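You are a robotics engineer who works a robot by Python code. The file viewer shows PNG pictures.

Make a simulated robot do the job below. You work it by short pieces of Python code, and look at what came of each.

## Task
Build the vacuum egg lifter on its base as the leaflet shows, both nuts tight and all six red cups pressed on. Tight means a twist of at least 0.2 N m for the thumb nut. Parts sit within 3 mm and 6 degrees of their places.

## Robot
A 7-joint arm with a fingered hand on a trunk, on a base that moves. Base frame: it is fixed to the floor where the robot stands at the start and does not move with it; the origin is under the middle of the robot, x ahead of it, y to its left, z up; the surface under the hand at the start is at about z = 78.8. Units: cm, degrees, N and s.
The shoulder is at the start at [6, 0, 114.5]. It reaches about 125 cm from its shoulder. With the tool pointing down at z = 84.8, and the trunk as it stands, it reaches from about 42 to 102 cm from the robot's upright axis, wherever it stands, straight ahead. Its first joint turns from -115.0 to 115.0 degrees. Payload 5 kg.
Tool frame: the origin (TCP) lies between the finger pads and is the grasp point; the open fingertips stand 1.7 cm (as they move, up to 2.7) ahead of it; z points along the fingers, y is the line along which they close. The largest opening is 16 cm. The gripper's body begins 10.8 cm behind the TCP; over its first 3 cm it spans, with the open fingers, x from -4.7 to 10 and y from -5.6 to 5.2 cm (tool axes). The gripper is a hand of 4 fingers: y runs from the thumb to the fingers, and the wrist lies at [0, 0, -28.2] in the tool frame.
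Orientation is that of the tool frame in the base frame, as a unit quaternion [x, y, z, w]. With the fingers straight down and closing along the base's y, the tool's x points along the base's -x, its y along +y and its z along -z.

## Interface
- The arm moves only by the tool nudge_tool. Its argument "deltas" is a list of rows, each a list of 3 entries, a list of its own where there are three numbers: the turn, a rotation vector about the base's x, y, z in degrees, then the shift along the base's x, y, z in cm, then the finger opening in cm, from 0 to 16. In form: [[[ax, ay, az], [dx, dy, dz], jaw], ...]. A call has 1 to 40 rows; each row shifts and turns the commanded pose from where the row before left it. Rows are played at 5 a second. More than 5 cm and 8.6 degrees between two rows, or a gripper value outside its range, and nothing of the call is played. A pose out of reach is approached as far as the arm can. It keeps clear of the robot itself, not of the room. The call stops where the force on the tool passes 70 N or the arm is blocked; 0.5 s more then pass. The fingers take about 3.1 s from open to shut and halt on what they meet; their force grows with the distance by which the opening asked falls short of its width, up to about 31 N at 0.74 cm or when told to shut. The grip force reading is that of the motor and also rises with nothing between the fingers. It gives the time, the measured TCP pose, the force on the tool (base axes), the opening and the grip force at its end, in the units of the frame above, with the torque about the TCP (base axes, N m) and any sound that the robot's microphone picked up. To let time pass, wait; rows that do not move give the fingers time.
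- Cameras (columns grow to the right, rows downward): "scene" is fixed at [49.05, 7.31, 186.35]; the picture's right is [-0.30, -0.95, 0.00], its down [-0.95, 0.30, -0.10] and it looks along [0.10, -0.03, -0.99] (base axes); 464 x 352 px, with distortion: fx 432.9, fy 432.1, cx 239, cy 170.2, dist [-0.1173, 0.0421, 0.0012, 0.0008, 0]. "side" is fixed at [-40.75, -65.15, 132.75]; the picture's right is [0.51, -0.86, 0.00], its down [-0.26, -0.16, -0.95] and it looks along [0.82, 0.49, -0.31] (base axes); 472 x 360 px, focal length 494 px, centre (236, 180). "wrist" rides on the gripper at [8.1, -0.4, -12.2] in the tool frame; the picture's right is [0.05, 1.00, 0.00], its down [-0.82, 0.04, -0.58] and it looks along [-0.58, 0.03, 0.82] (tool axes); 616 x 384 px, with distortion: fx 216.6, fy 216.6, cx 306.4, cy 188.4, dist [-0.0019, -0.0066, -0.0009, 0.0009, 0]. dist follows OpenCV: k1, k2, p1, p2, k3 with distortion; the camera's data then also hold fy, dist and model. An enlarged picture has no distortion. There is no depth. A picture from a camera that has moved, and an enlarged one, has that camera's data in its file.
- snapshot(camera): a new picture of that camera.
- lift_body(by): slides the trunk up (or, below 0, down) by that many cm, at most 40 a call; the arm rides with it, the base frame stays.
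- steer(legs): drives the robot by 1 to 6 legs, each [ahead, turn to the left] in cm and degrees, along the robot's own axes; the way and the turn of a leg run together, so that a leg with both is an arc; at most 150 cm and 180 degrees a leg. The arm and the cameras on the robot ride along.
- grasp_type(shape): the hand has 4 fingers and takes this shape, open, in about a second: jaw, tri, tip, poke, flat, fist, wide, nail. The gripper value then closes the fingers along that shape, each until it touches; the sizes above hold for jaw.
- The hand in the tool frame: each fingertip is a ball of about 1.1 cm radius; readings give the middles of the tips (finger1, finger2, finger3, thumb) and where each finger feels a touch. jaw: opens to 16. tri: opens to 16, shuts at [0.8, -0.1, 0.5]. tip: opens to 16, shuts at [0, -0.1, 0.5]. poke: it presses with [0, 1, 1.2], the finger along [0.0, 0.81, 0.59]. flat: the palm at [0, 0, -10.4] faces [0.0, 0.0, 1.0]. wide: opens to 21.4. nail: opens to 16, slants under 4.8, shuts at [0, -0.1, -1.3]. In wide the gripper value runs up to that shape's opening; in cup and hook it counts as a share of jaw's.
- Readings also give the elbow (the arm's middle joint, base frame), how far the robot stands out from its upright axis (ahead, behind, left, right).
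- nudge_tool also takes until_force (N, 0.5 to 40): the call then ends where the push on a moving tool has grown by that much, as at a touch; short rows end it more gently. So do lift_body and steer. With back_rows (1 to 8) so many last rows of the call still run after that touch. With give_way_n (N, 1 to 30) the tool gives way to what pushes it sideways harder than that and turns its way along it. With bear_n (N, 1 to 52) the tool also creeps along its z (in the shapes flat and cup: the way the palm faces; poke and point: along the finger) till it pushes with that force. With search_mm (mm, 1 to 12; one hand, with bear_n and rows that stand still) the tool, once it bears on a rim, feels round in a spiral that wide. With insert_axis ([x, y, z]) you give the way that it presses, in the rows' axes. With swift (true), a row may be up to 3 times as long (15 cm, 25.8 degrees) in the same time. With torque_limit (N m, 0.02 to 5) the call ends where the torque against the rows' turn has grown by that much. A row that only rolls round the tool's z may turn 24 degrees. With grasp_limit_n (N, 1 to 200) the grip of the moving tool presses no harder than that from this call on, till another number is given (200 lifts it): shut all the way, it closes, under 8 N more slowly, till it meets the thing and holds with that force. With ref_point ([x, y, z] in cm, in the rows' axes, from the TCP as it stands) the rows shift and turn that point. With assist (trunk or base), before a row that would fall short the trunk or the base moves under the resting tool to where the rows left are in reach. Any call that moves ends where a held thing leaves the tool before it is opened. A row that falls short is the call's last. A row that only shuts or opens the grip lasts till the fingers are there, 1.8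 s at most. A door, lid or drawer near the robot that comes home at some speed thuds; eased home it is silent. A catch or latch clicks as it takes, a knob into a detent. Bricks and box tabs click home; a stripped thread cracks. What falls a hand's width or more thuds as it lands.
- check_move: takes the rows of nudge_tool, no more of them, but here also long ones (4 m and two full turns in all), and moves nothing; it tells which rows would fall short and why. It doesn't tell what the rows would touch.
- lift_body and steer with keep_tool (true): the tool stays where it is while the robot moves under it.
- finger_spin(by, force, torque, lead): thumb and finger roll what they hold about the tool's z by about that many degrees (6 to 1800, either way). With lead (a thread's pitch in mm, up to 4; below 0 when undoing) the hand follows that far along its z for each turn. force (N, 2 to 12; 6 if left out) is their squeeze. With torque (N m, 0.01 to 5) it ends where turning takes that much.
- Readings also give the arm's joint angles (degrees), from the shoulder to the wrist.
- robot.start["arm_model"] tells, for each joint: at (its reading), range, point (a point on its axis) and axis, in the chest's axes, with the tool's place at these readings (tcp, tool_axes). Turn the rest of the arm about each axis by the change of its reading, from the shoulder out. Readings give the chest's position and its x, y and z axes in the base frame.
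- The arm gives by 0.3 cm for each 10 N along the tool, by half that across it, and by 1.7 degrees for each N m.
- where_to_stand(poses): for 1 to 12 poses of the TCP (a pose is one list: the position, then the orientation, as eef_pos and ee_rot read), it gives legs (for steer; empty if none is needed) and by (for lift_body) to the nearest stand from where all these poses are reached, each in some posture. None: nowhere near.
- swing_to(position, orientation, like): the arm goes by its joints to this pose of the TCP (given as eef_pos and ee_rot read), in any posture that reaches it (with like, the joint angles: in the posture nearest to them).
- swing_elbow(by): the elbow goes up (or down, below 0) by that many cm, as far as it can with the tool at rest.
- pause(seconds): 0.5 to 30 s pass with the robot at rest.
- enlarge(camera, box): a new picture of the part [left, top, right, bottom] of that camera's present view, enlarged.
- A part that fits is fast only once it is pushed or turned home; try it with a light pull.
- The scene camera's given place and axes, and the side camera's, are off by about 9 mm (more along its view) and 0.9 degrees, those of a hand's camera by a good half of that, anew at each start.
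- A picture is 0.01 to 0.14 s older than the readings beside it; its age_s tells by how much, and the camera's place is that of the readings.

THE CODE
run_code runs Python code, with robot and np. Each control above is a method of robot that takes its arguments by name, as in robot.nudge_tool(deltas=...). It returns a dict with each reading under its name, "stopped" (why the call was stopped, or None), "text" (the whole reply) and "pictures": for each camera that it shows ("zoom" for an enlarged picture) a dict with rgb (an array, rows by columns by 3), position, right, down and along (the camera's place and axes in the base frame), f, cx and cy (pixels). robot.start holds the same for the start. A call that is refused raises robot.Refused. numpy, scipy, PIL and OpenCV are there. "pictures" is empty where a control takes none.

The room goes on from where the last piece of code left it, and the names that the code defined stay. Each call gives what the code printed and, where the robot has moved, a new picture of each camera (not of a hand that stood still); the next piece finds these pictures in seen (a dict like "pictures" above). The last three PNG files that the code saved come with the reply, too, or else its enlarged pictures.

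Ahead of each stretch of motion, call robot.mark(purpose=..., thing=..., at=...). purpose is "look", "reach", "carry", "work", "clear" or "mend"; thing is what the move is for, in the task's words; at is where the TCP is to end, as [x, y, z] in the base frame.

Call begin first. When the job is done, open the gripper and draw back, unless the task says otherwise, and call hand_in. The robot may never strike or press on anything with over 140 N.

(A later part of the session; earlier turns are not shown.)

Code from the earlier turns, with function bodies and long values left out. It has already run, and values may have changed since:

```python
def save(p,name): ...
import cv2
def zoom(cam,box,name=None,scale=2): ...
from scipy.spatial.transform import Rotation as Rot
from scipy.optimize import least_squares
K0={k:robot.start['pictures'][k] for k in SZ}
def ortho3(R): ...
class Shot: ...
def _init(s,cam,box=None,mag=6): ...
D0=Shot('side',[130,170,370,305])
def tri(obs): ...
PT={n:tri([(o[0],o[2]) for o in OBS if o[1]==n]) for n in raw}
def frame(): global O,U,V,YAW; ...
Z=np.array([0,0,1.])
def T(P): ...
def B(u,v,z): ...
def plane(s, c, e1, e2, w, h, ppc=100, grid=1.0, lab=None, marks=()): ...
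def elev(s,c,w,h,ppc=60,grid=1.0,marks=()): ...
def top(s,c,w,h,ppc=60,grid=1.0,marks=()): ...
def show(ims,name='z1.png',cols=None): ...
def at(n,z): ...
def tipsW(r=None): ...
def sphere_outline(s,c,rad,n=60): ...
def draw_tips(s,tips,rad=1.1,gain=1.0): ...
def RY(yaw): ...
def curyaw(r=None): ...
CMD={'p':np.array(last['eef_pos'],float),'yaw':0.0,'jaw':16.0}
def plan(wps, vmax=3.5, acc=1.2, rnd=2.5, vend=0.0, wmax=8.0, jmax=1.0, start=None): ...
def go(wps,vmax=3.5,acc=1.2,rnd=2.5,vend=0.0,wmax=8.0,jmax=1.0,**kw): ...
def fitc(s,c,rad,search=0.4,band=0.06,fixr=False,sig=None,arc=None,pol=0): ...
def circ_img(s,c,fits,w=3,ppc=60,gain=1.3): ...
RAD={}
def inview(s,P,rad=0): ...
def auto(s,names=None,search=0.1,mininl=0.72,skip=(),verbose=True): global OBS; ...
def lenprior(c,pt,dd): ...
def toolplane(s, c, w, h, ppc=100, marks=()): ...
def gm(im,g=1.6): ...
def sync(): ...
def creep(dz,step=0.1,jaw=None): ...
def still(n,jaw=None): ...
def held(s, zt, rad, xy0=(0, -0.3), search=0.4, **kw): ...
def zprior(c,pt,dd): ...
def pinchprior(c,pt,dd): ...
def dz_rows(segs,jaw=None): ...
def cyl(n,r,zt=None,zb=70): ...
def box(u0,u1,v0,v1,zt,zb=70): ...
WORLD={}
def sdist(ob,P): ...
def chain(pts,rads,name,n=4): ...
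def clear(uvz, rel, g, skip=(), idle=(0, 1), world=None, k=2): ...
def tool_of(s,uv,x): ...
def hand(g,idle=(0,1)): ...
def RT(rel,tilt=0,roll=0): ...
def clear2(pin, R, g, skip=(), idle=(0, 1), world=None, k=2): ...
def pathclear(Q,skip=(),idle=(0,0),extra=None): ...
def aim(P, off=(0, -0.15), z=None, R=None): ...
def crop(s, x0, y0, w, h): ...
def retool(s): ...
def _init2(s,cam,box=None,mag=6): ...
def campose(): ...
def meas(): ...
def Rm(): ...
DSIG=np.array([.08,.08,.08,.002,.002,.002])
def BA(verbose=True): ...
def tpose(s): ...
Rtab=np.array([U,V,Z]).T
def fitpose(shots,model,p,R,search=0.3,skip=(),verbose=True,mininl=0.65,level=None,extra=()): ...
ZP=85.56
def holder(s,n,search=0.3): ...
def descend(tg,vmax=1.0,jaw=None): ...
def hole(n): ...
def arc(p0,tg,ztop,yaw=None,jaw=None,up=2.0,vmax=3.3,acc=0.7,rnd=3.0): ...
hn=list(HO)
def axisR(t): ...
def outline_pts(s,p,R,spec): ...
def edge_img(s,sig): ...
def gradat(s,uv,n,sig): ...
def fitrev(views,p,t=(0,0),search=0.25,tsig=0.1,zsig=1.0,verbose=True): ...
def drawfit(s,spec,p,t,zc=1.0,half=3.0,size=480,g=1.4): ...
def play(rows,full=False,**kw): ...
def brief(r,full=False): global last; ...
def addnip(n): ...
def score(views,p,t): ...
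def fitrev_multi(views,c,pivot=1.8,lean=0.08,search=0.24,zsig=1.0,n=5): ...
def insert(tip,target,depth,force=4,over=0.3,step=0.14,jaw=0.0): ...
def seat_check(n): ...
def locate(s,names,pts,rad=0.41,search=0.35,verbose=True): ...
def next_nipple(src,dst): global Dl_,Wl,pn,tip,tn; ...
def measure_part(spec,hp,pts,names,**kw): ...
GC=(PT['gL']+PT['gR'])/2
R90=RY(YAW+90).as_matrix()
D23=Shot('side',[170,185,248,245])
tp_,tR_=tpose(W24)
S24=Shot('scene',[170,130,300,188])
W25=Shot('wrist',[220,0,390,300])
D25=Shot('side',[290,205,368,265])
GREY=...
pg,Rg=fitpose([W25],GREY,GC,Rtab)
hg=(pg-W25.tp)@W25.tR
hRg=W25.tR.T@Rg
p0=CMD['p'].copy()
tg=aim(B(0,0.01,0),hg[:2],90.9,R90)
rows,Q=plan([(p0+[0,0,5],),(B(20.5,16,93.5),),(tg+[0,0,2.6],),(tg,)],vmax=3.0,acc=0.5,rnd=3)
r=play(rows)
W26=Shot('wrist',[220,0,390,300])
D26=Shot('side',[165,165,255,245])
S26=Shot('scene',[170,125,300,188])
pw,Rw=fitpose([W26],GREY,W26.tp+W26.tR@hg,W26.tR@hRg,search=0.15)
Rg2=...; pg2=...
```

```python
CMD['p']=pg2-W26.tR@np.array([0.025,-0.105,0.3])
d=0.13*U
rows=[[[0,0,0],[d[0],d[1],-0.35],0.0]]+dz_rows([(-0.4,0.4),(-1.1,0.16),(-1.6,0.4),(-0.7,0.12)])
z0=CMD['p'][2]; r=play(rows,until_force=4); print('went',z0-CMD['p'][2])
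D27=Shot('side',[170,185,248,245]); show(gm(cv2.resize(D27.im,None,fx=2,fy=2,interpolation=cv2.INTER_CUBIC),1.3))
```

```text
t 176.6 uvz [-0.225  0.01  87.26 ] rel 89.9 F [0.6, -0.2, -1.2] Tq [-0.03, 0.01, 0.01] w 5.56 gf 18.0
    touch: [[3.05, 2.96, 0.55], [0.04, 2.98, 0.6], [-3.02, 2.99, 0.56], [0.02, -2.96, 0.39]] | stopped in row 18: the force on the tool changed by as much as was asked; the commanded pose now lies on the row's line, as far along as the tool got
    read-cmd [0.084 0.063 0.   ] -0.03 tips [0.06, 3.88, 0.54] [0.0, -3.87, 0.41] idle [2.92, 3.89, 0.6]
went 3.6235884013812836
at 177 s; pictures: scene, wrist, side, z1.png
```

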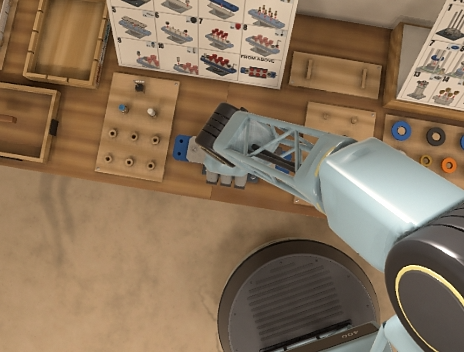

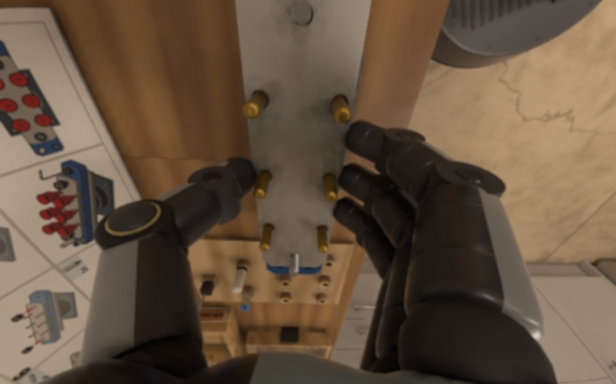

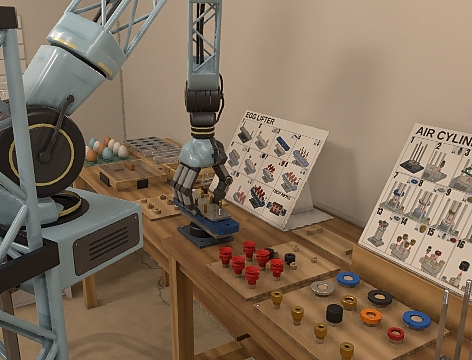

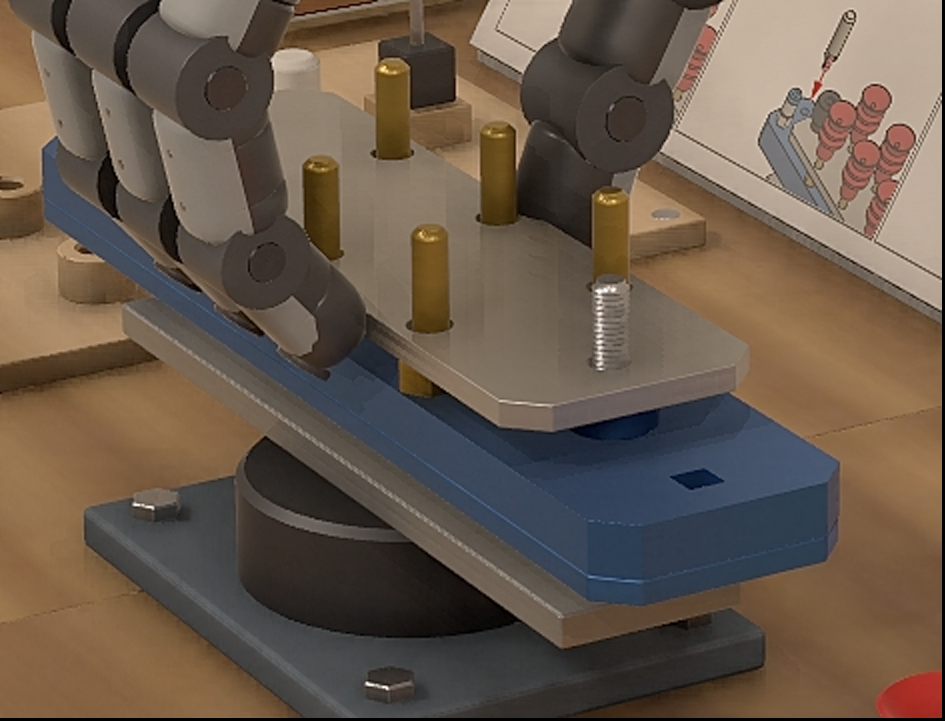

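```python
# corner of the plate (10.5-0.8, -3) and the same corner where it lay at the start
def vertline(s,u,v,z0,z1): return [B(u,v,z) for z in (z0,z1)]
c=B(10.5,-2.2,86.6)
show([gm(plane(D27,B(10.5,0,86),V,Z,8,4,110,0.5,(0,86)),1.3),gm(plane(D0,B(22.47,22.47,80.2),U,Z,8,4,110,0.5,(22.47,80.2)),1.3),gm(elev(D23,B(8.8,0,86.5),4,5,110,0.5),1.5)],cols=2)
```

```text
at 177 s; pictures: z1.png
```

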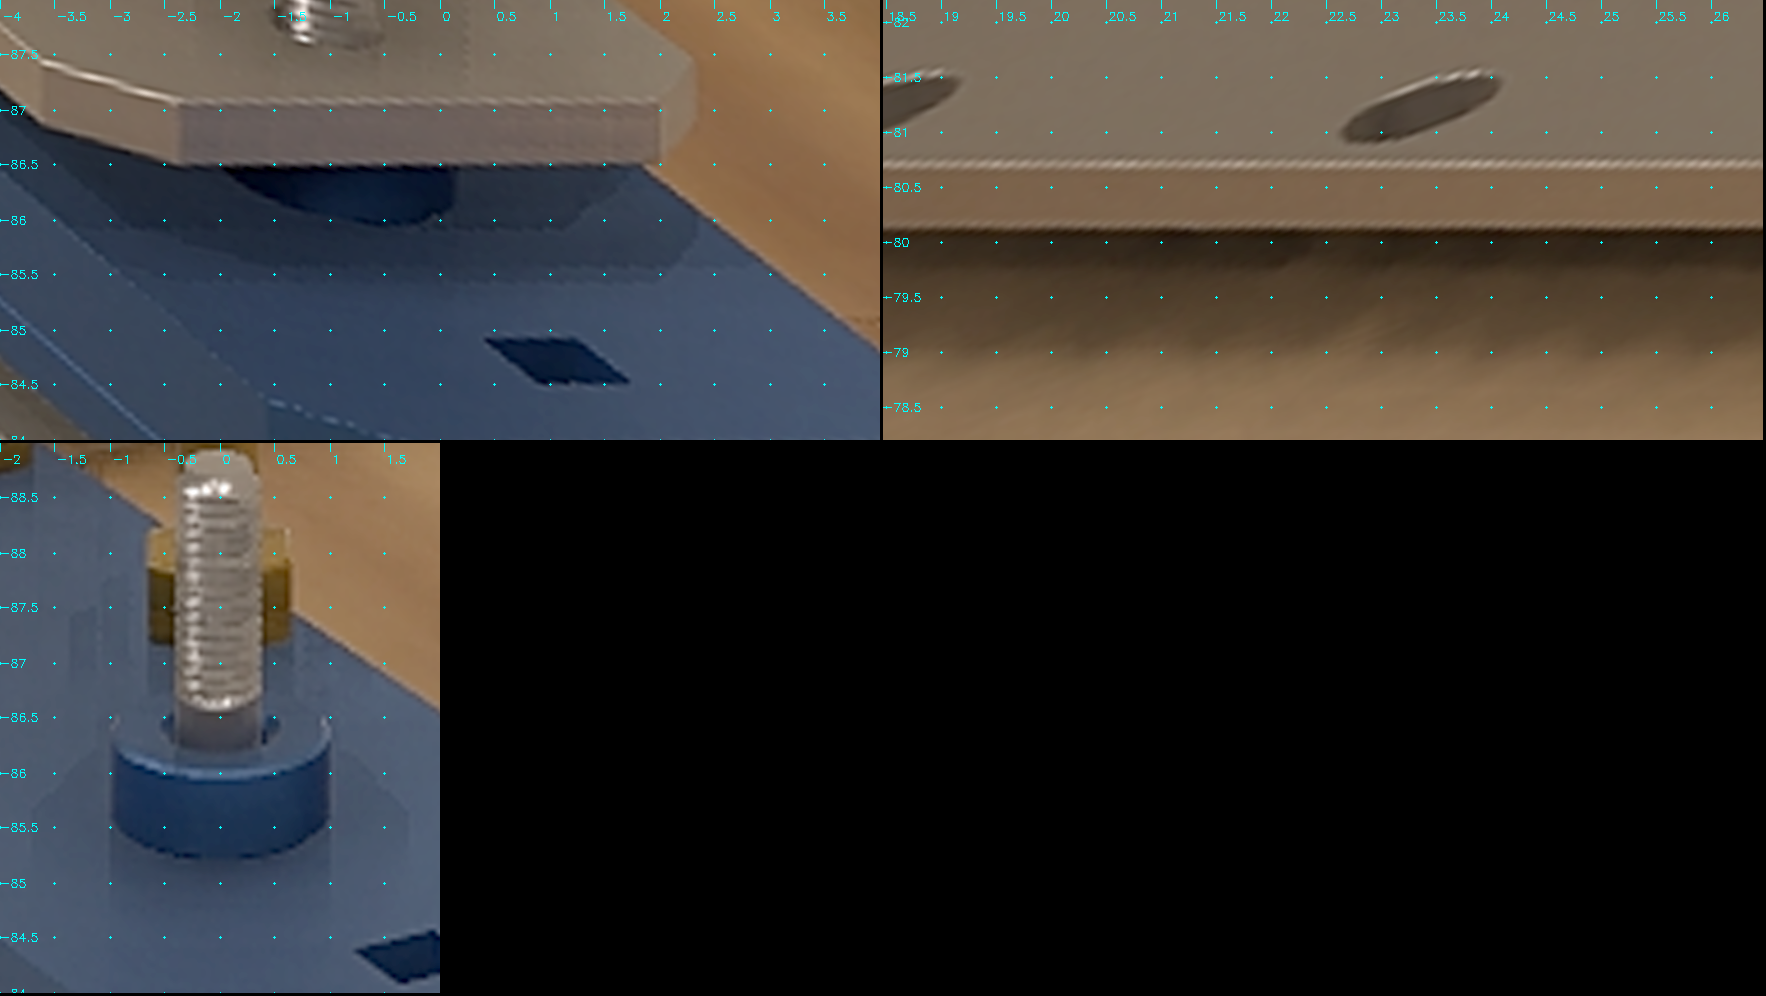

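```python
robot.mark(purpose='clear',thing='grey plate',at=list(CMD['p']+[0,0,6]))
brief(robot.grasp_type(shape='tip')); CMD['jaw']=16
ZG=86.96
WORLD['grey']=box(-10.3,10.3,-3,3,ZG,86.3)
for nm,u in(('L',-8.8),('R',8.8)):
    print(nm,[(rel,clear((u,0,88.9),rel,3.4,skip=['stud'+nm,'grey'],k=1)[0][0]) for rel in range(-180,180,15)])
for n,sk in(('nut1',['nut1']),('nut2',['nut2','nut1'])):
    t=T(PT[n]); res=[(clear((t[0],t[1],80.9),rel,3.2,skip=sk,idle=(0,0.4)),rel) for rel in range(-180,180,5)]
    print(n,[(rel,c[0]) for c,rel in res if c[0][0]>0.0])
D28=Shot('side',[170,185,248,245]); show(gm(plane(D28,B(10.2,0,86),V,Z,8,4,80,0.5,(0,86)),1.3))
```

```text
t 177.5 uvz [-0.243  0.    87.25 ] rel 89.9 F [0.4, 0.5, -0.6] Tq [0.01, 0.01, -0.01] w 15.89 gf 0.0
L [(-180, -0.59), (-165, -0.26), (-150, -0.77), (-135, -0.26), (-120, 0.63), (-105, 1.56), (-90, 1.58), (-75, 1.35), (-60, 0.47), (-45, -0.36), (-30, -0.75), (-15, -0.35), (0, 0.48), (15, -0.35), (30, -0.75), (45, -0.36), (60, 0.47), (75, 1.35), (90, 1.58), (105, 1.56), (120, 0.63), (135, -0.26), (150, -0.77), (165, -0.26)]
R [(-180, 0.48), (-165, -0.35), (-150, -0.75), (-135, -0.36), (-120, 0.47), (-105, 1.35), (-90, 1.58), (-75, 1.56), (-60, 0.63), (-45, -0.26), (-30, -0.77), (-15, -0.26), (0, -0.59), (15, -0.26), (30, -0.77), (45, -0.26), (60, 0.63), (75, 1.56), (90, 1.58), (105, 1.35), (120, 0.47), (135, -0.36), (150, -0.75), (165, -0.35)]
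nut1 [(-170, (0.03, 'nut2', 'finger')), (-15, (0.22, 'cB2', 'thumb')), (-10, (0.18, 'blue', 'idle'))]
nut2 [(-155, (0.02, 'pg4', 'finger')), (-150, (0.2, 'pg4', 'finger')), (-135, (0.13, 'block', 'idle')), (-130, (0.92, 'pg4', 'finger')), (-125, (0.64, 'cB2', 'thumb')), (-120, (0.29, 'block', 'idle')), (-80, (0.14, 'cB2', 'thumb')), (-75, (0.44, 'cB2', 'thumb')), (-70, (0.47, 'pg4', 'thumb')), (-65, (0.28, 'pg4', 'thumb')), (-60, (0.11, 'pg4', 'thumb'))]
at 177 s; pictures: scene, wrist, side, z1.png
```

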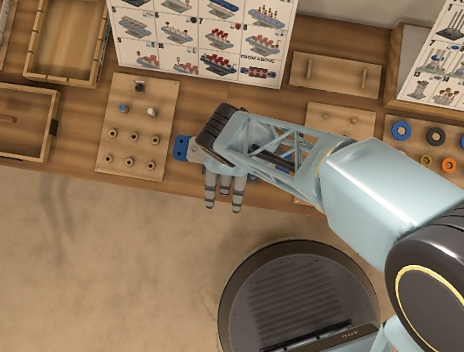

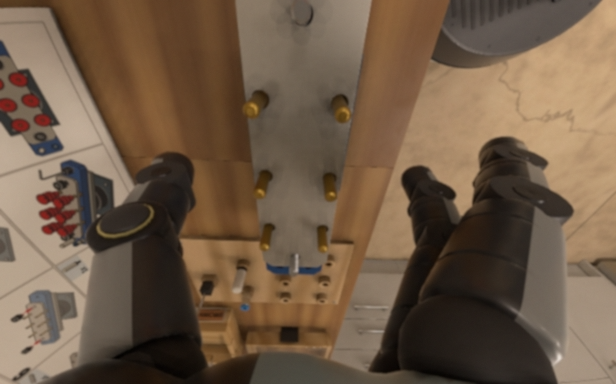

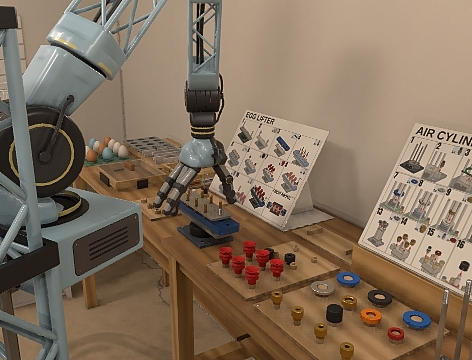

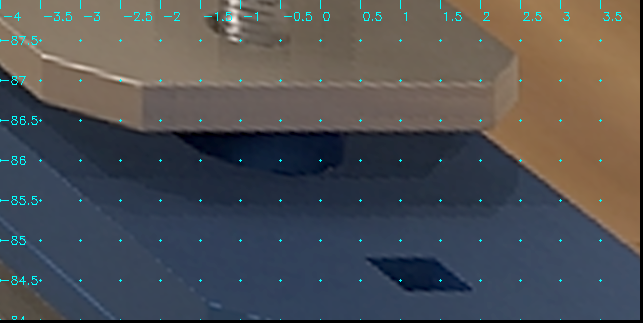

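```python
RN=RY(YAW-13).as_matrix()
p0=CMD['p'].copy(); tg=aim(PT['nut1'],(0,-0.12),85.3,RN)
rows,Q=plan([(p0+[0,0,6.3],YAW+88,14),(tg+[0,0,8.0]+0.05*(p0-tg)*[1,1,0],YAW-12,3.5),(tg+[0,0,3.0],YAW-13,3.2),(tg,)],vmax=3.2,rnd=1.5,wmax=8.3)
pc=pathclear(Q,skip=['nut1']); print(len(rows),pc); assert pc[0][0][0]>0.3
robot.mark(purpose='reach',thing='thumb nut',at=list(at('nut1',80.9)))
r=play(rows)
W29=Shot('wrist',[200,0,420,200])
nn=['nut1','nut2','cB1','cB2']; locate(W29,nn,[PT[n] for n in nn],[1.26,1.26,1.6,1.6]); tp_,tR_=tpose(W29)
f=fitc(W29,PT['nut1'],1.26,search=0.2); print((f['c']-tp_)@tR_,f['inl'],f['c']-PT['nut1'],'vision-cmd',tp_-CMD['p'])
show(gm(crop(W29,230,80,150,120),1.3))
```

```text
20 [((1.54, 'cB2', 'thumb'), array([21.4,  5.9, 85.3])), ((1.62, 'grey', 'idle'), array([21.4,  5.9, 85.5]))]
t 182.0 uvz [21.181  6.021 85.2  ] rel -12.9 F [0.7, 0.3, 0.1] Tq [-0.01, 0.0, -0.01] w 3.36 gf 0.1
    read-cmd [ 0.126  0.082 -0.096] -0.02 tips [0.04, 2.68, 0.67] [0.0, -2.93, 0.42] idle [2.97, 12.31, -1.29]
locate [('nut1', 0.9), ('cB1', 0.7), ('cB2', 0.5)] [ 0.16  -0.014  0.008] [-0.056 -0.016 -0.057]
[ 0.144 -0.276  4.165] 0.75 [0.004 0.013 0.   ] vision-cmd [ 0.208  0.031 -0.084]
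at 182 s; pictures: scene, wrist, side, z1.png
```

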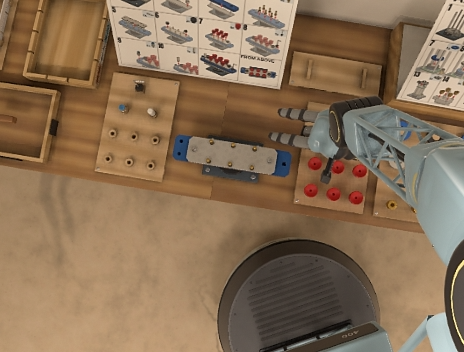

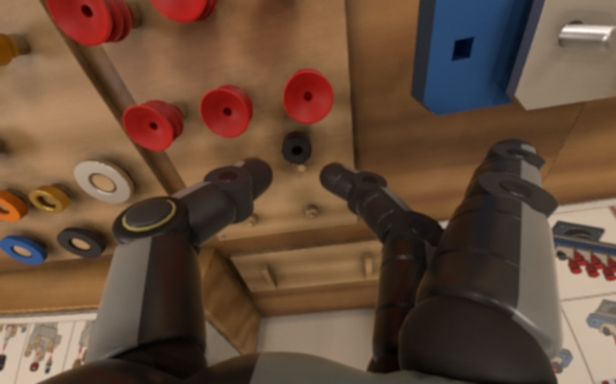

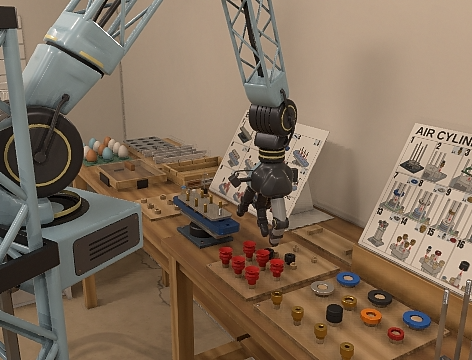

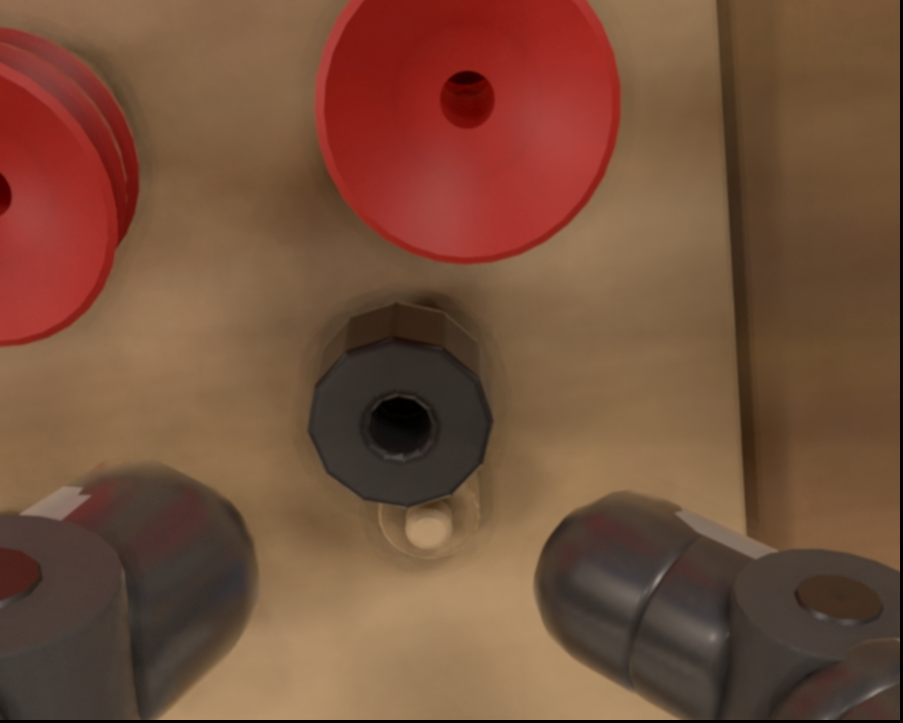

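```python
CMD['p']=tp_.copy(); tg=aim(f['c'],(0.0,-0.15),80.9,tR_)
r=play(descend(tg,vmax=0.9)+still(1,2.9)+still(2,0.0),grasp_limit_n=3); print(r['fingertips'])
W30=Shot('wrist',[250,135,350,199]); zt=0.9-1.05
q,f=held(W30,80.9-PT['nut1'][2],1.26,(0,-0.15)); print(q,f['inl'])
D30=Shot('side',[240,220,318,280]); show([gm(W30.im,1.5),gm(D30.im,1.3)])
```

```text
t 185.6 uvz [21.354  5.818 80.8  ] rel -12.9 F [-0.1, -0.4, 0.0] Tq [0.01, -0.04, 0.01] w 1.95 gf 3.7
    mean force: [-0.3, 0.11, 0.12] | touch: [-, [0.19, 1.24, 0.72], -, [-0.25, -1.37, 0.47]]
    read-cmd [-0.112 -0.026 -0.046] -0.02 tips [-0.03, 2.0, 0.64] [0.03, -2.42, 0.53] idle [3.04, 11.69, -0.81]
[[3.04, 11.69, -0.81], [-0.03, 2.0, 0.64], [-2.91, 11.23, -0.48], [0.03, -2.42, 0.53]]
[-0.036 -0.263 -0.15 ] 0.6805555555555556
at 186 s; pictures: scene, wrist, side, z1.png
```

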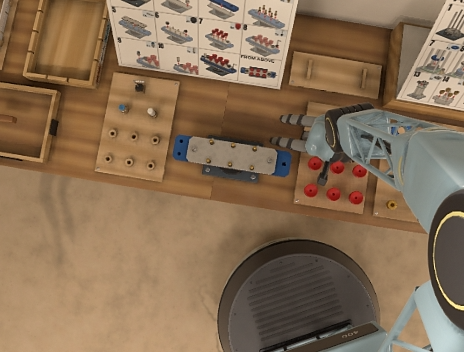

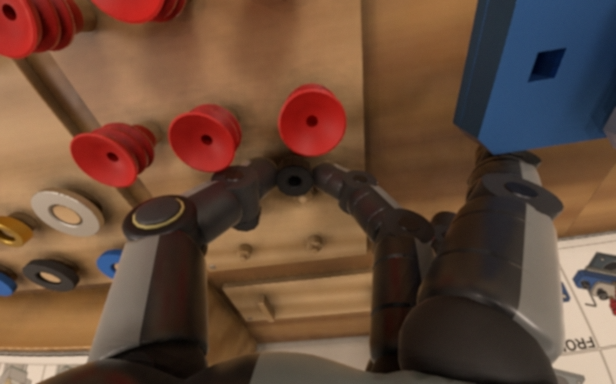

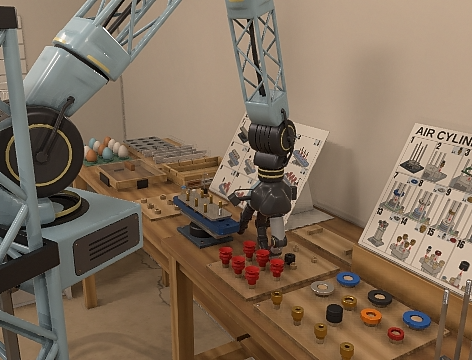

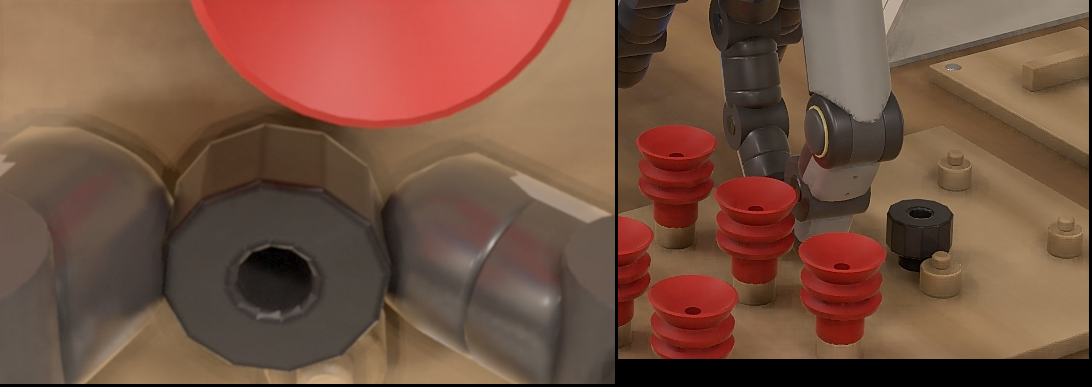

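```python
WORLD.pop('nut1'); RAD.pop('nut1'); hn1=q.copy()
robot.mark(purpose='carry',thing='thumb nut',at=list(at('studL',90.6)))
p0=CMD['p'].copy(); R100=RY(YAW+95).as_matrix(); tg=aim(PT['studL'],hn1[:2],91.6,R100)
go([(p0+[0,0,5.5],)],vmax=1.8,acc=0.5,vend=1.0)
rows,Q=plan([(p0+[0,0,12.6],YAW-12),(tg+[0,0,2.0]+0.05*(p0-tg)*[1,1,0],YAW+93),(tg,YAW+95)],vmax=3.2,rnd=2.0,wmax=8.3)
pc=pathclear(Q,idle=(0,1)); print(len(rows),pc); assert pc[0][0][0]>0.3
r=play(rows,grasp_limit_n=6)
W31=Shot('wrist',[200,0,420,230]); D31=Shot('side',[155,155,233,215])
show([gm(crop(W31,200,0,220,230),1.3)[::2,::2],gm(cv2.resize(D31.im,None,fx=2,fy=2,interpolation=cv2.INTER_CUBIC),1.4)])
```

```text
t 187.3 uvz [21.43   5.824 86.22 ] rel -13.1 F [-0.4, -0.5, 0.6] Tq [0.02, 0.01, 0.01] w 1.95 gf 3.1
    touch: [-, [0.17, 1.2, 0.71], -, [-0.21, -1.42, 0.45]]
    read-cmd [-0.112 -0.054 -0.076] -0.01 tips [-0.03, 2.0, 0.64] [0.03, -2.42, 0.53] idle [2.99, 11.15, -0.43]
19 [((1.13, 'blue', 'idle'), array([21.3,  5.9, 86.8])), ((1.27, 'grey', 'idle'), array([21.3,  5.9, 87.2]))]
t 191.5 uvz [-8.737 -0.305 91.52 ] rel 94.7 F [0.0, -0.9, -0.1] Tq [0.03, 0.0, -0.01] w 1.96 gf 5.6
    touch: [-, [0.21, 1.24, 0.54], -, [-0.2, -1.42, 0.36]]
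    read-cmd [-0.119 -0.055 -0.037] -0.24 tips [-0.03, 2.0, 0.64] [-0.02, -2.42, 0.49] idle [2.97, 9.44, 0.44]
at 191 s; pictures: scene, wrist, side, z1.png
```

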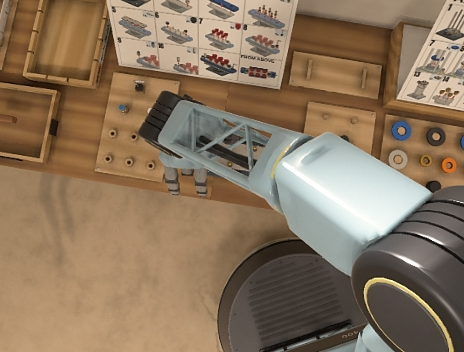

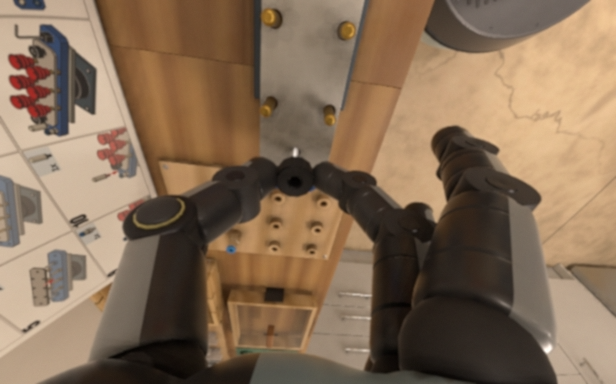

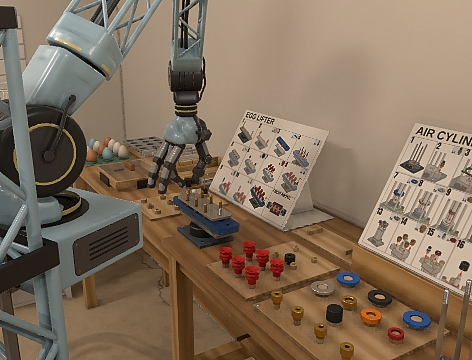

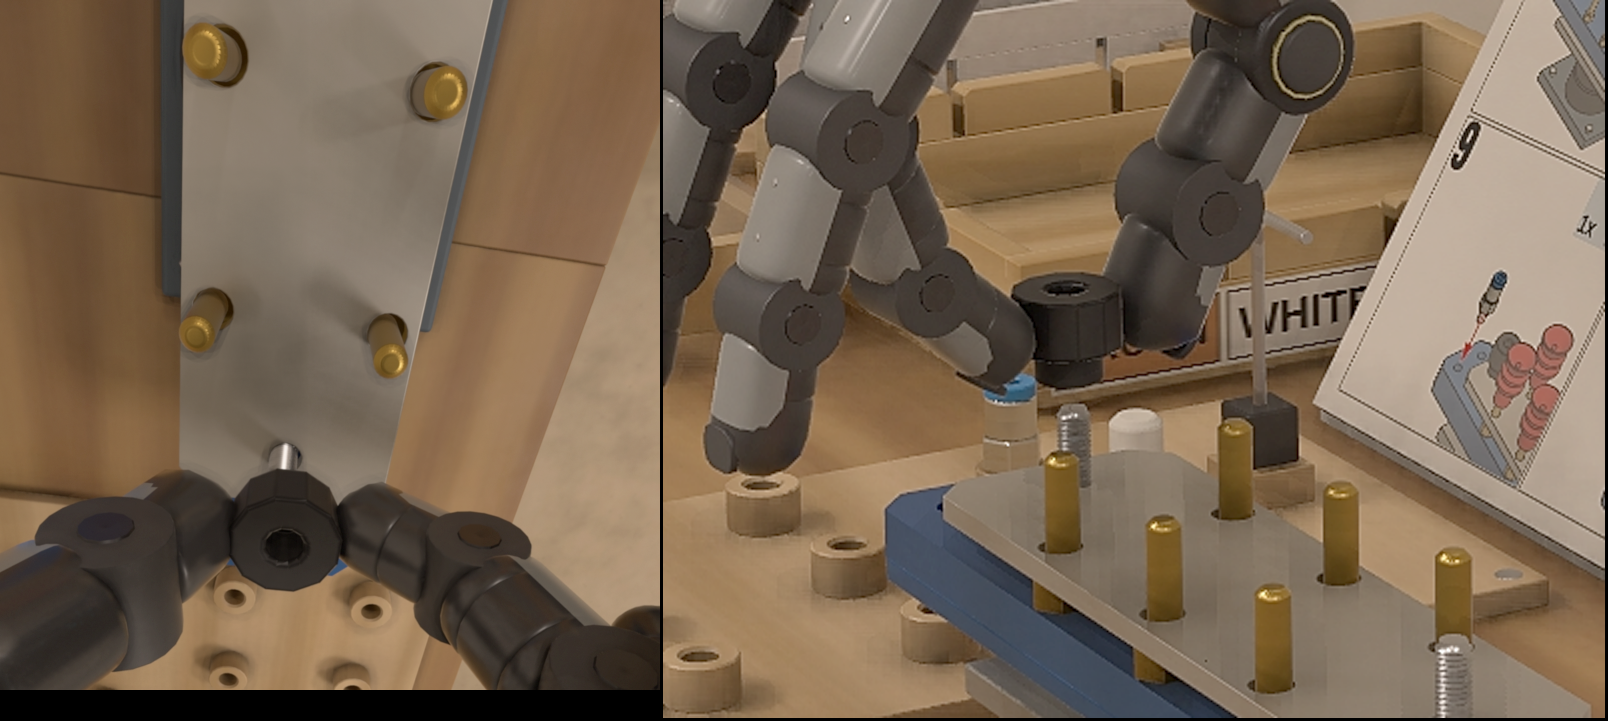

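```python
def locate(s,names,pts,rad=0.41,search=0.35,verbose=True):
    for it in range(2):
        ob=[]
        for i,(n,c) in enumerate(zip(names,pts)):
            r_=rad if np.isscalar(rad) else rad[i]
            if not inview(s,c,r_): continue
            kw={}; d=s.pose()[0]-c; a=np.degrees(np.arctan2(d[1],d[0]))
            if n.startswith('*'): kw=dict(arc=(a-95,a+95),fixr=True)
            if n.startswith('^'): kw=dict(arc=(a+180-110,a+180+110),fixr=True)
            f=fitc(s,c,r_,search=search if it==0 else 0.06,**kw)
            if f is None or f['inl']<0.7 or abs(f['r']-r_)>0.045: continue
            ob.append((n,c,f['uv'],max(0.35,(0.02 if n[0]=='^' else 0.01)/f['res'])))
        def res(d): return np.concatenate([(s.projn(c,None,d)*s.f+[s.cx,s.cy]-uv)/sg for n,c,uv,sg in ob]+[d/DSIG])
        s.d=least_squares(res,s.d,loss='soft_l1',x_scale=DSIG).x
    if verbose: print('locate',[(n,round(float(np.linalg.norm(s.proj(c)-uv)),1)) for n,c,uv,sg in ob],s.d[:3],np.degrees(s.d[3:]))
    return len(ob)
NT=['^'+n for n in hn]; NTP=[hole(n)+3.42*Z for n in hn]
locate(W31,NT,NTP,0.385,search=0.25); tp_,tR_=tpose(W31)
HT=[(1.28,2.13),(1.22,2.2)]; HB=[(1.28,0.74),(1.24,0.7)]; CB=[(0.8,0.04),(0.76,0.0)]
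NUT={'wrist':[('cap',HT,-80,80,17),('cap',HB,125,235,13)],'side':[('cap',HT,-45,45,9),('side',0.8,0.1,0.35,4),('cap',CB,150,210,9)]}
c=tp_+tR_@[hn1[0],hn1[1],2.05]
pn,tn=fitrev_multi([(W31,NUT['wrist']),(D31,NUT['side'])],c,pivot=1.5,lean=0.03,search=0.15,n=3); print((pn-tp_)@tR_,'to stud',T(PT['studL'])-T(pn))
f=fitc(W31,pn+2.2*Z,0.53,search=0.15); print('bore top',T(f['c']),f['r'],f['inl'])
show([drawfit(W31,NUT['wrist'],pn,tn,1.3,2.2,500,1.8),drawfit(D31,NUT['side'],pn,tn,0.3,2.5,500,1.8),gm(top(W31,at('studL',ZG),2.5,2.5,200,0.5,[at('studL',ZG)]),1.2)])
```

```text
locate [('^B1', 0.6), ('^B2', 1.5), ('^F1', 1.2), ('^F2', 2.1)] [-0.098  0.032 -0.138] [ 0.017 -0.007  0.034]
fit [-8.628 -0.251 89.597] lean(u,v) deg [-0.275  1.468] [('wrist', 13, 30), ('side', 21, 26)]
[-0.085 -0.23   1.872] to stud [-0.17   0.251 -0.86 ]
bore top [-8.554 -0.286 91.797] 0.4985366384448569 0.625
at 191 s; pictures: z1.png
```

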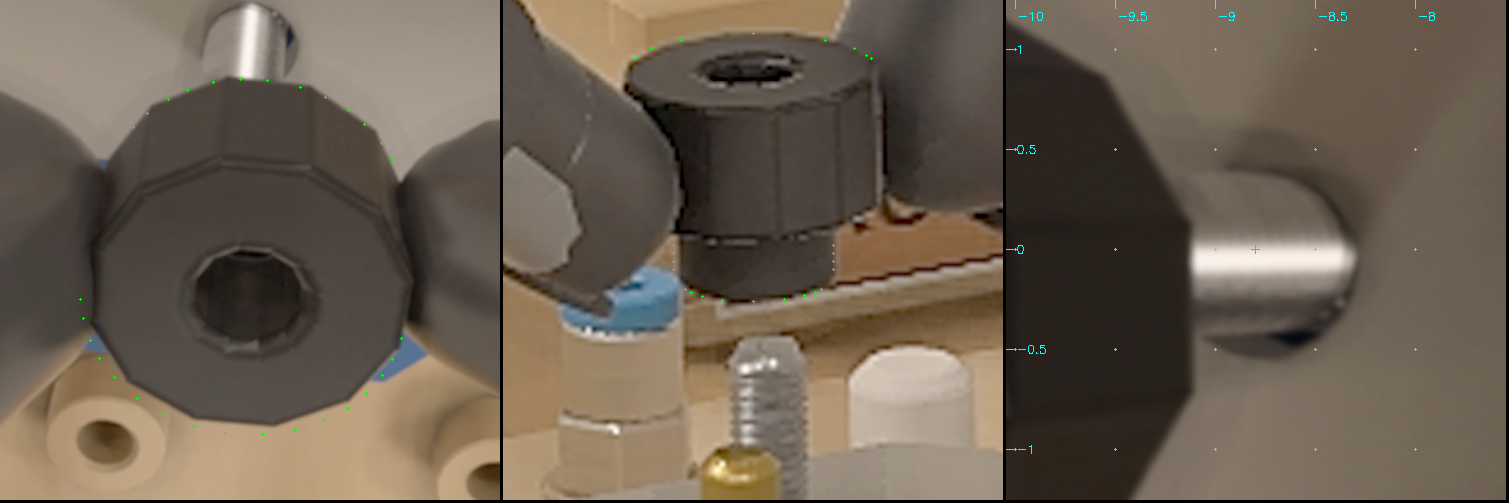

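```python
HT=[(1.255,2.14),(1.2,2.2)]; HB=[(1.255,0.74),(1.22,0.7)]
NUT={'wrist':[('cap',HT,-80,80,25),('cap',HB,125,235,21)],'side':[('cap',HT,-45,45,9),('side',0.8,0.1,0.35,4),('cap',CB,150,210,9)]}
p_,t_=fitrev([(W29,NUT['wrist'])],PT['nut1']-2.2*Z,(0,0),search=0.09,zsig=0.001); print(T(PT['nut1']))
pn,tn=fitrev_multi([(W31,NUT['wrist']),(D31,NUT['side'])],c,pivot=1.5,lean=0.03,search=0.15,n=3); print((pn-tp_)@tR_,'to stud',T(PT['studL'])-T(pn))
f=fitc(W31,pn+2.2*Z,1.24,search=0.15); print('top',T(f['c']),f['r'],f['inl'])
show([drawfit(W29,NUT['wrist'],p_,t_,1.3,2.2,500,1.8),drawfit(W31,NUT['wrist'],pn,tn,1.3,2.2,500,1.8),gm(elev(D31,at('studL',90),3.6,5,100,0.5,[PT['studL'],pn,pn+2.2*Z]),1.8)])
```

```text
fit [21.491  6.02  78.85 ] lean(u,v) deg [ 0.148 -3.79 ] [('wrist', 36, 46)]
[21.498  5.869 81.05 ]
fit [-8.733 -0.199 89.548] lean(u,v) deg [ 5.62  -1.032] [('wrist', 35, 46), ('side', 13, 26)]
[-0.185 -0.29   1.922] to stud [-0.066  0.199 -0.811]
top [-8.52  -0.232 91.748] 1.2611042145003655 0.6388888888888888
at 191 s; pictures: z1.png
```

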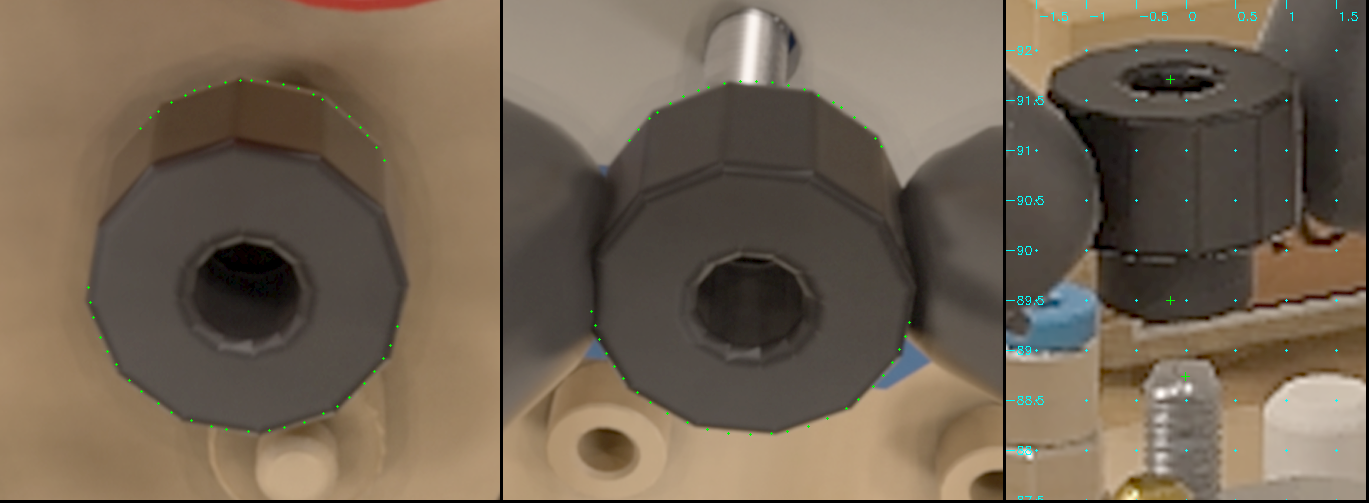

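```python
HB=[(1.255,0.86),(1.22,0.82)]
NUT={'wrist':[('cap',HT,-80,80,25),('cap',HB,125,235,21)],'side':[('cap',HT,-45,45,9),('side',0.78,0.1,0.35,4),('cap',CB,150,210,9)]}
p_,t_=fitrev([(W29,NUT['wrist'])],PT['nut1']-2.2*Z,(0,0),search=0.09,zsig=0.001)
pn,tn=fitrev_multi([(W31,NUT['wrist']),(D31,NUT['side'])],c,pivot=1.5,lean=0.03,search=0.15,n=3); print((pn-tp_)@tR_,'to stud',T(PT['studL'])-T(pn))
show([drawfit(W31,NUT['wrist'],pn,tn,1.3,2.2,400,1.8),drawfit(D31,NUT['side'],pn,tn,0.3,2.5,400,1.8)])
```

```text
fit [21.472  5.931 78.85 ] lean(u,v) deg [ 0.79  -0.712] [('wrist', 37, 46)]
fit [-8.525 -0.258 89.633] lean(u,v) deg [0.3   1.358] [('wrist', 40, 46), ('side', 22, 26)]
[ 0.018 -0.214  1.836] to stud [-0.274  0.258 -0.897]
at 191 s; pictures: z1.png
```

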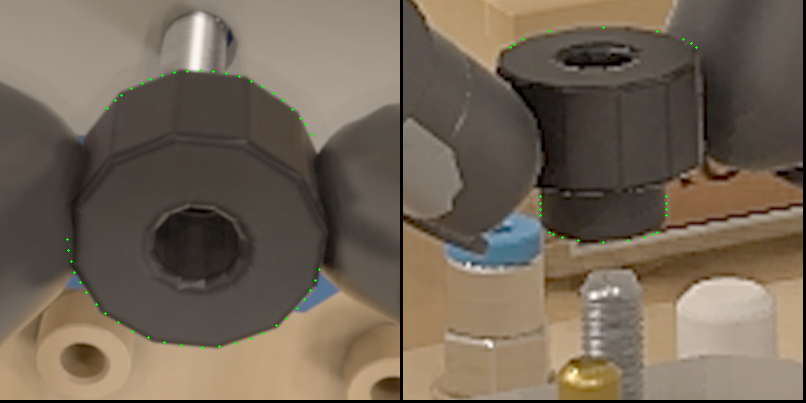

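```python
CMD['p']=tp_.copy(); hnut=(pn-tp_)@tR_
e=insert(pn,PT['studL']-0.015*V,0.2,force=3,over=0.6,step=0.1)
def nutview(nm,half=2.6):
    c=at('stud'+nm,88.9); uv=(D0.projn(c)*K0['side']['f']+[236,180]); D=Shot('side',[uv[0]-39,uv[1]-30,uv[0]+39,uv[1]+29.9])
    return gm(elev(D,c,5,5.5,90,0.5,[PT['stud'+nm],at('stud'+nm,ZG)]),1.8)
W32=Shot('wrist',[250,135,350,199]); show([nutview('L'),gm(W32.im,1.7)])
```

```text
t 194.1 uvz [-9.033 -0.233 89.79 ] rel 94.7 F [-1.1, 0.6, -0.1] Tq [-0.04, 0.03, -0.01] w 1.94 gf 6.3
    touch: [-, [0.26, 1.24, 0.58], -, [-0.1, -1.39, 0.48]]
    read-cmd [0.02  0.138 0.008] -0.30 tips [-0.03, 2.0, 0.64] [-0.02, -2.42, 0.49] idle [2.97, 9.44, 0.44]
went 1.6968203135038635 expected 1.0968203135038663
at 194 s; pictures: scene, wrist, side, z1.png
```

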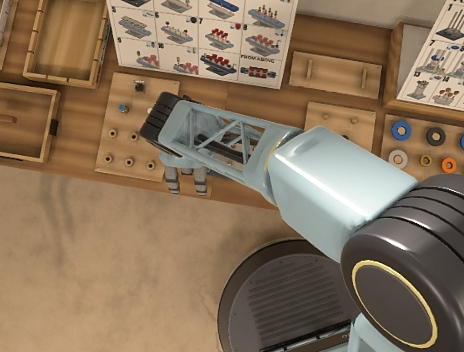

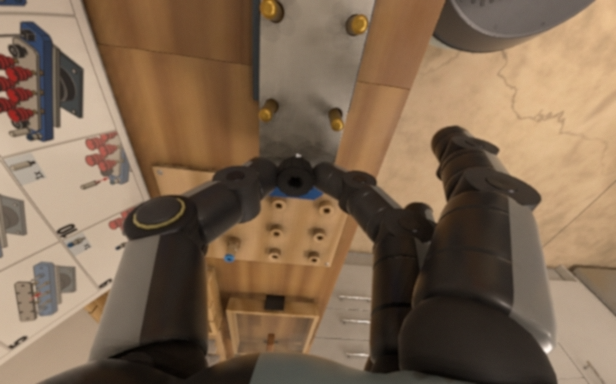

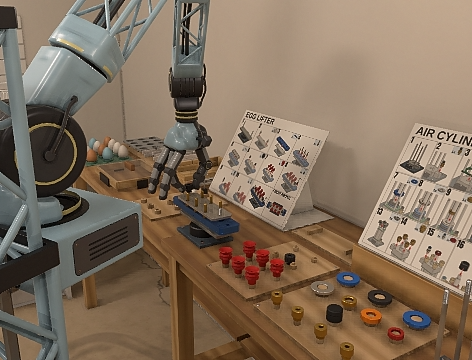

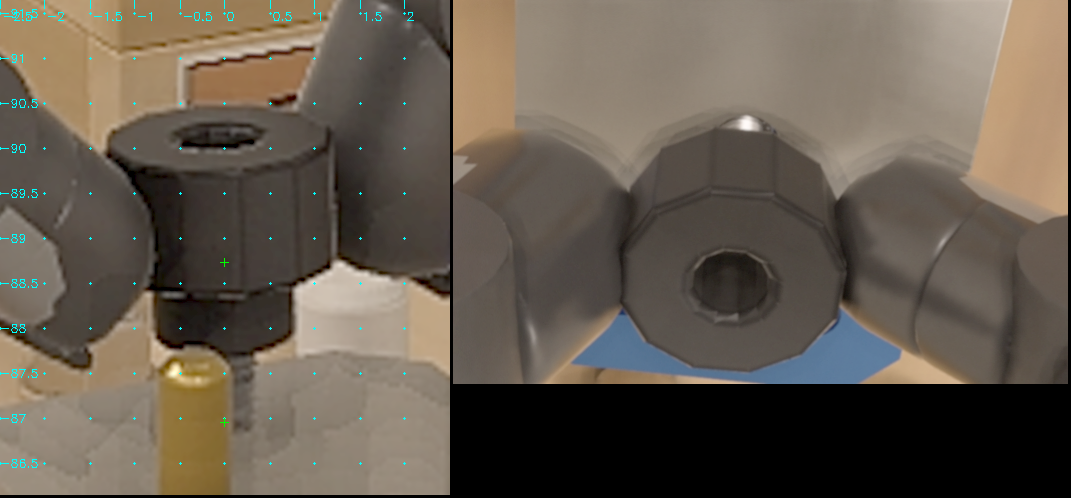

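```python
z0=CMD['p'][2]; r=play(creep(-1.1,0.1),until_force=3); print('went',z0-CMD['p'][2])
show([nutview('L')])
```

```text
t 196.1 uvz [-8.967 -0.187 89.36 ] rel 94.8 F [-1.2, -1.1, 1.0] Tq [-0.01, 0.02, -0.03] w 1.94 gf 5.7
    touch: [-, [0.2, 1.11, 0.76], -, [-0.23, -1.38, 0.44]] | stopped in row 7: the force on the tool changed by as much as was asked; the commanded pose now lies on the row's line, as far along as the tool got
    read-cmd [0.015 0.059 0.   ] -0.29 tips [-0.03, 2.0, 0.64] [-0.02, -2.42, 0.49] idle [2.97, 9.44, 0.44]
went 0.45632978894374787
at 196 s; pictures: scene, wrist, side, z1.png
```

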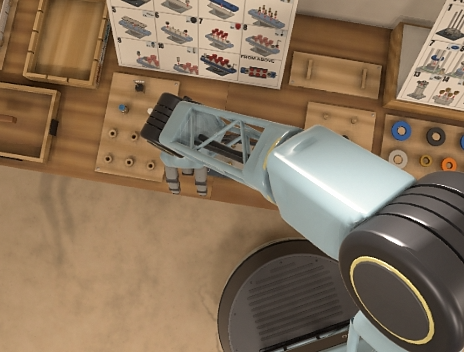

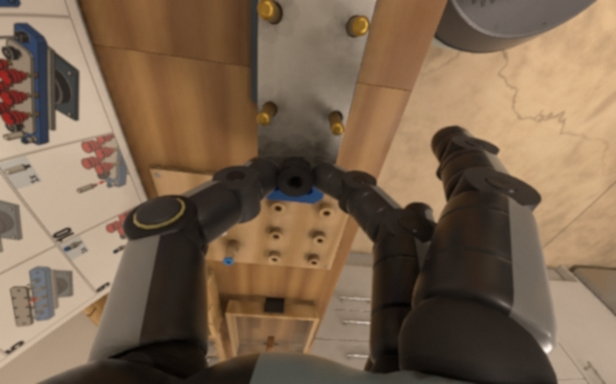

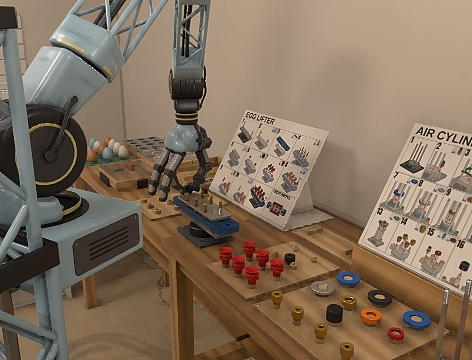

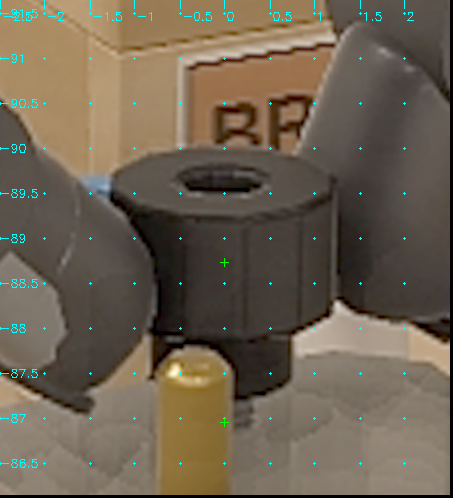

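```python
robot.mark(purpose='work',thing='thumb nut',at=list(CMD['p']-[0,0,0.5]))
r=brief(robot.finger_spin(by=360,lead=1.25),True)
W33=Shot('wrist',[250,135,350,199]); show([nutview('L'),gm(W33.im,1.7)])
```

```text
t: 216.7
eef_pos: [64.22, 13.01, 89.43]
ee_rot: [0.832, 0.555, 0.001, -0.001]
wrist_force: [0.6, -0.5, -0.9]
mean force: [-0.31, -0.01, -0.6]
torque: [0.0, 0.02, 0.0]
width: 2.81
gripper_force: 0.1
shape: tip
fingertips: [[2.98, 12.45, -1.4], [0.0, 2.48, 0.58], [-3.01, 12.27, -1.47], [-0.01, -2.56, 0.41]]
joint angles: [-18.8, 33.5, -7.7, 114.0, 8.0, 32.9, 28.3]
elbow: [35.93, 9.62, 153.84]
trunk travel left (down, up): [-50.0, 49.0]
robot x, y, heading: [0.05, -0.02, 0.2]
stands out: [78.6, 31.0, 35.0, 35.0]
chest position: [-0.08, -0.02, 114.55]
chest axes: [[1.0, 0.0, -0.0001], [0.0, 1.0, -0.0001], [0.0001, 0.0001, 1.0]]
fingers rolled: 360.0
strokes: 3
at 217 s; pictures: scene, wrist, side, z1.png
```

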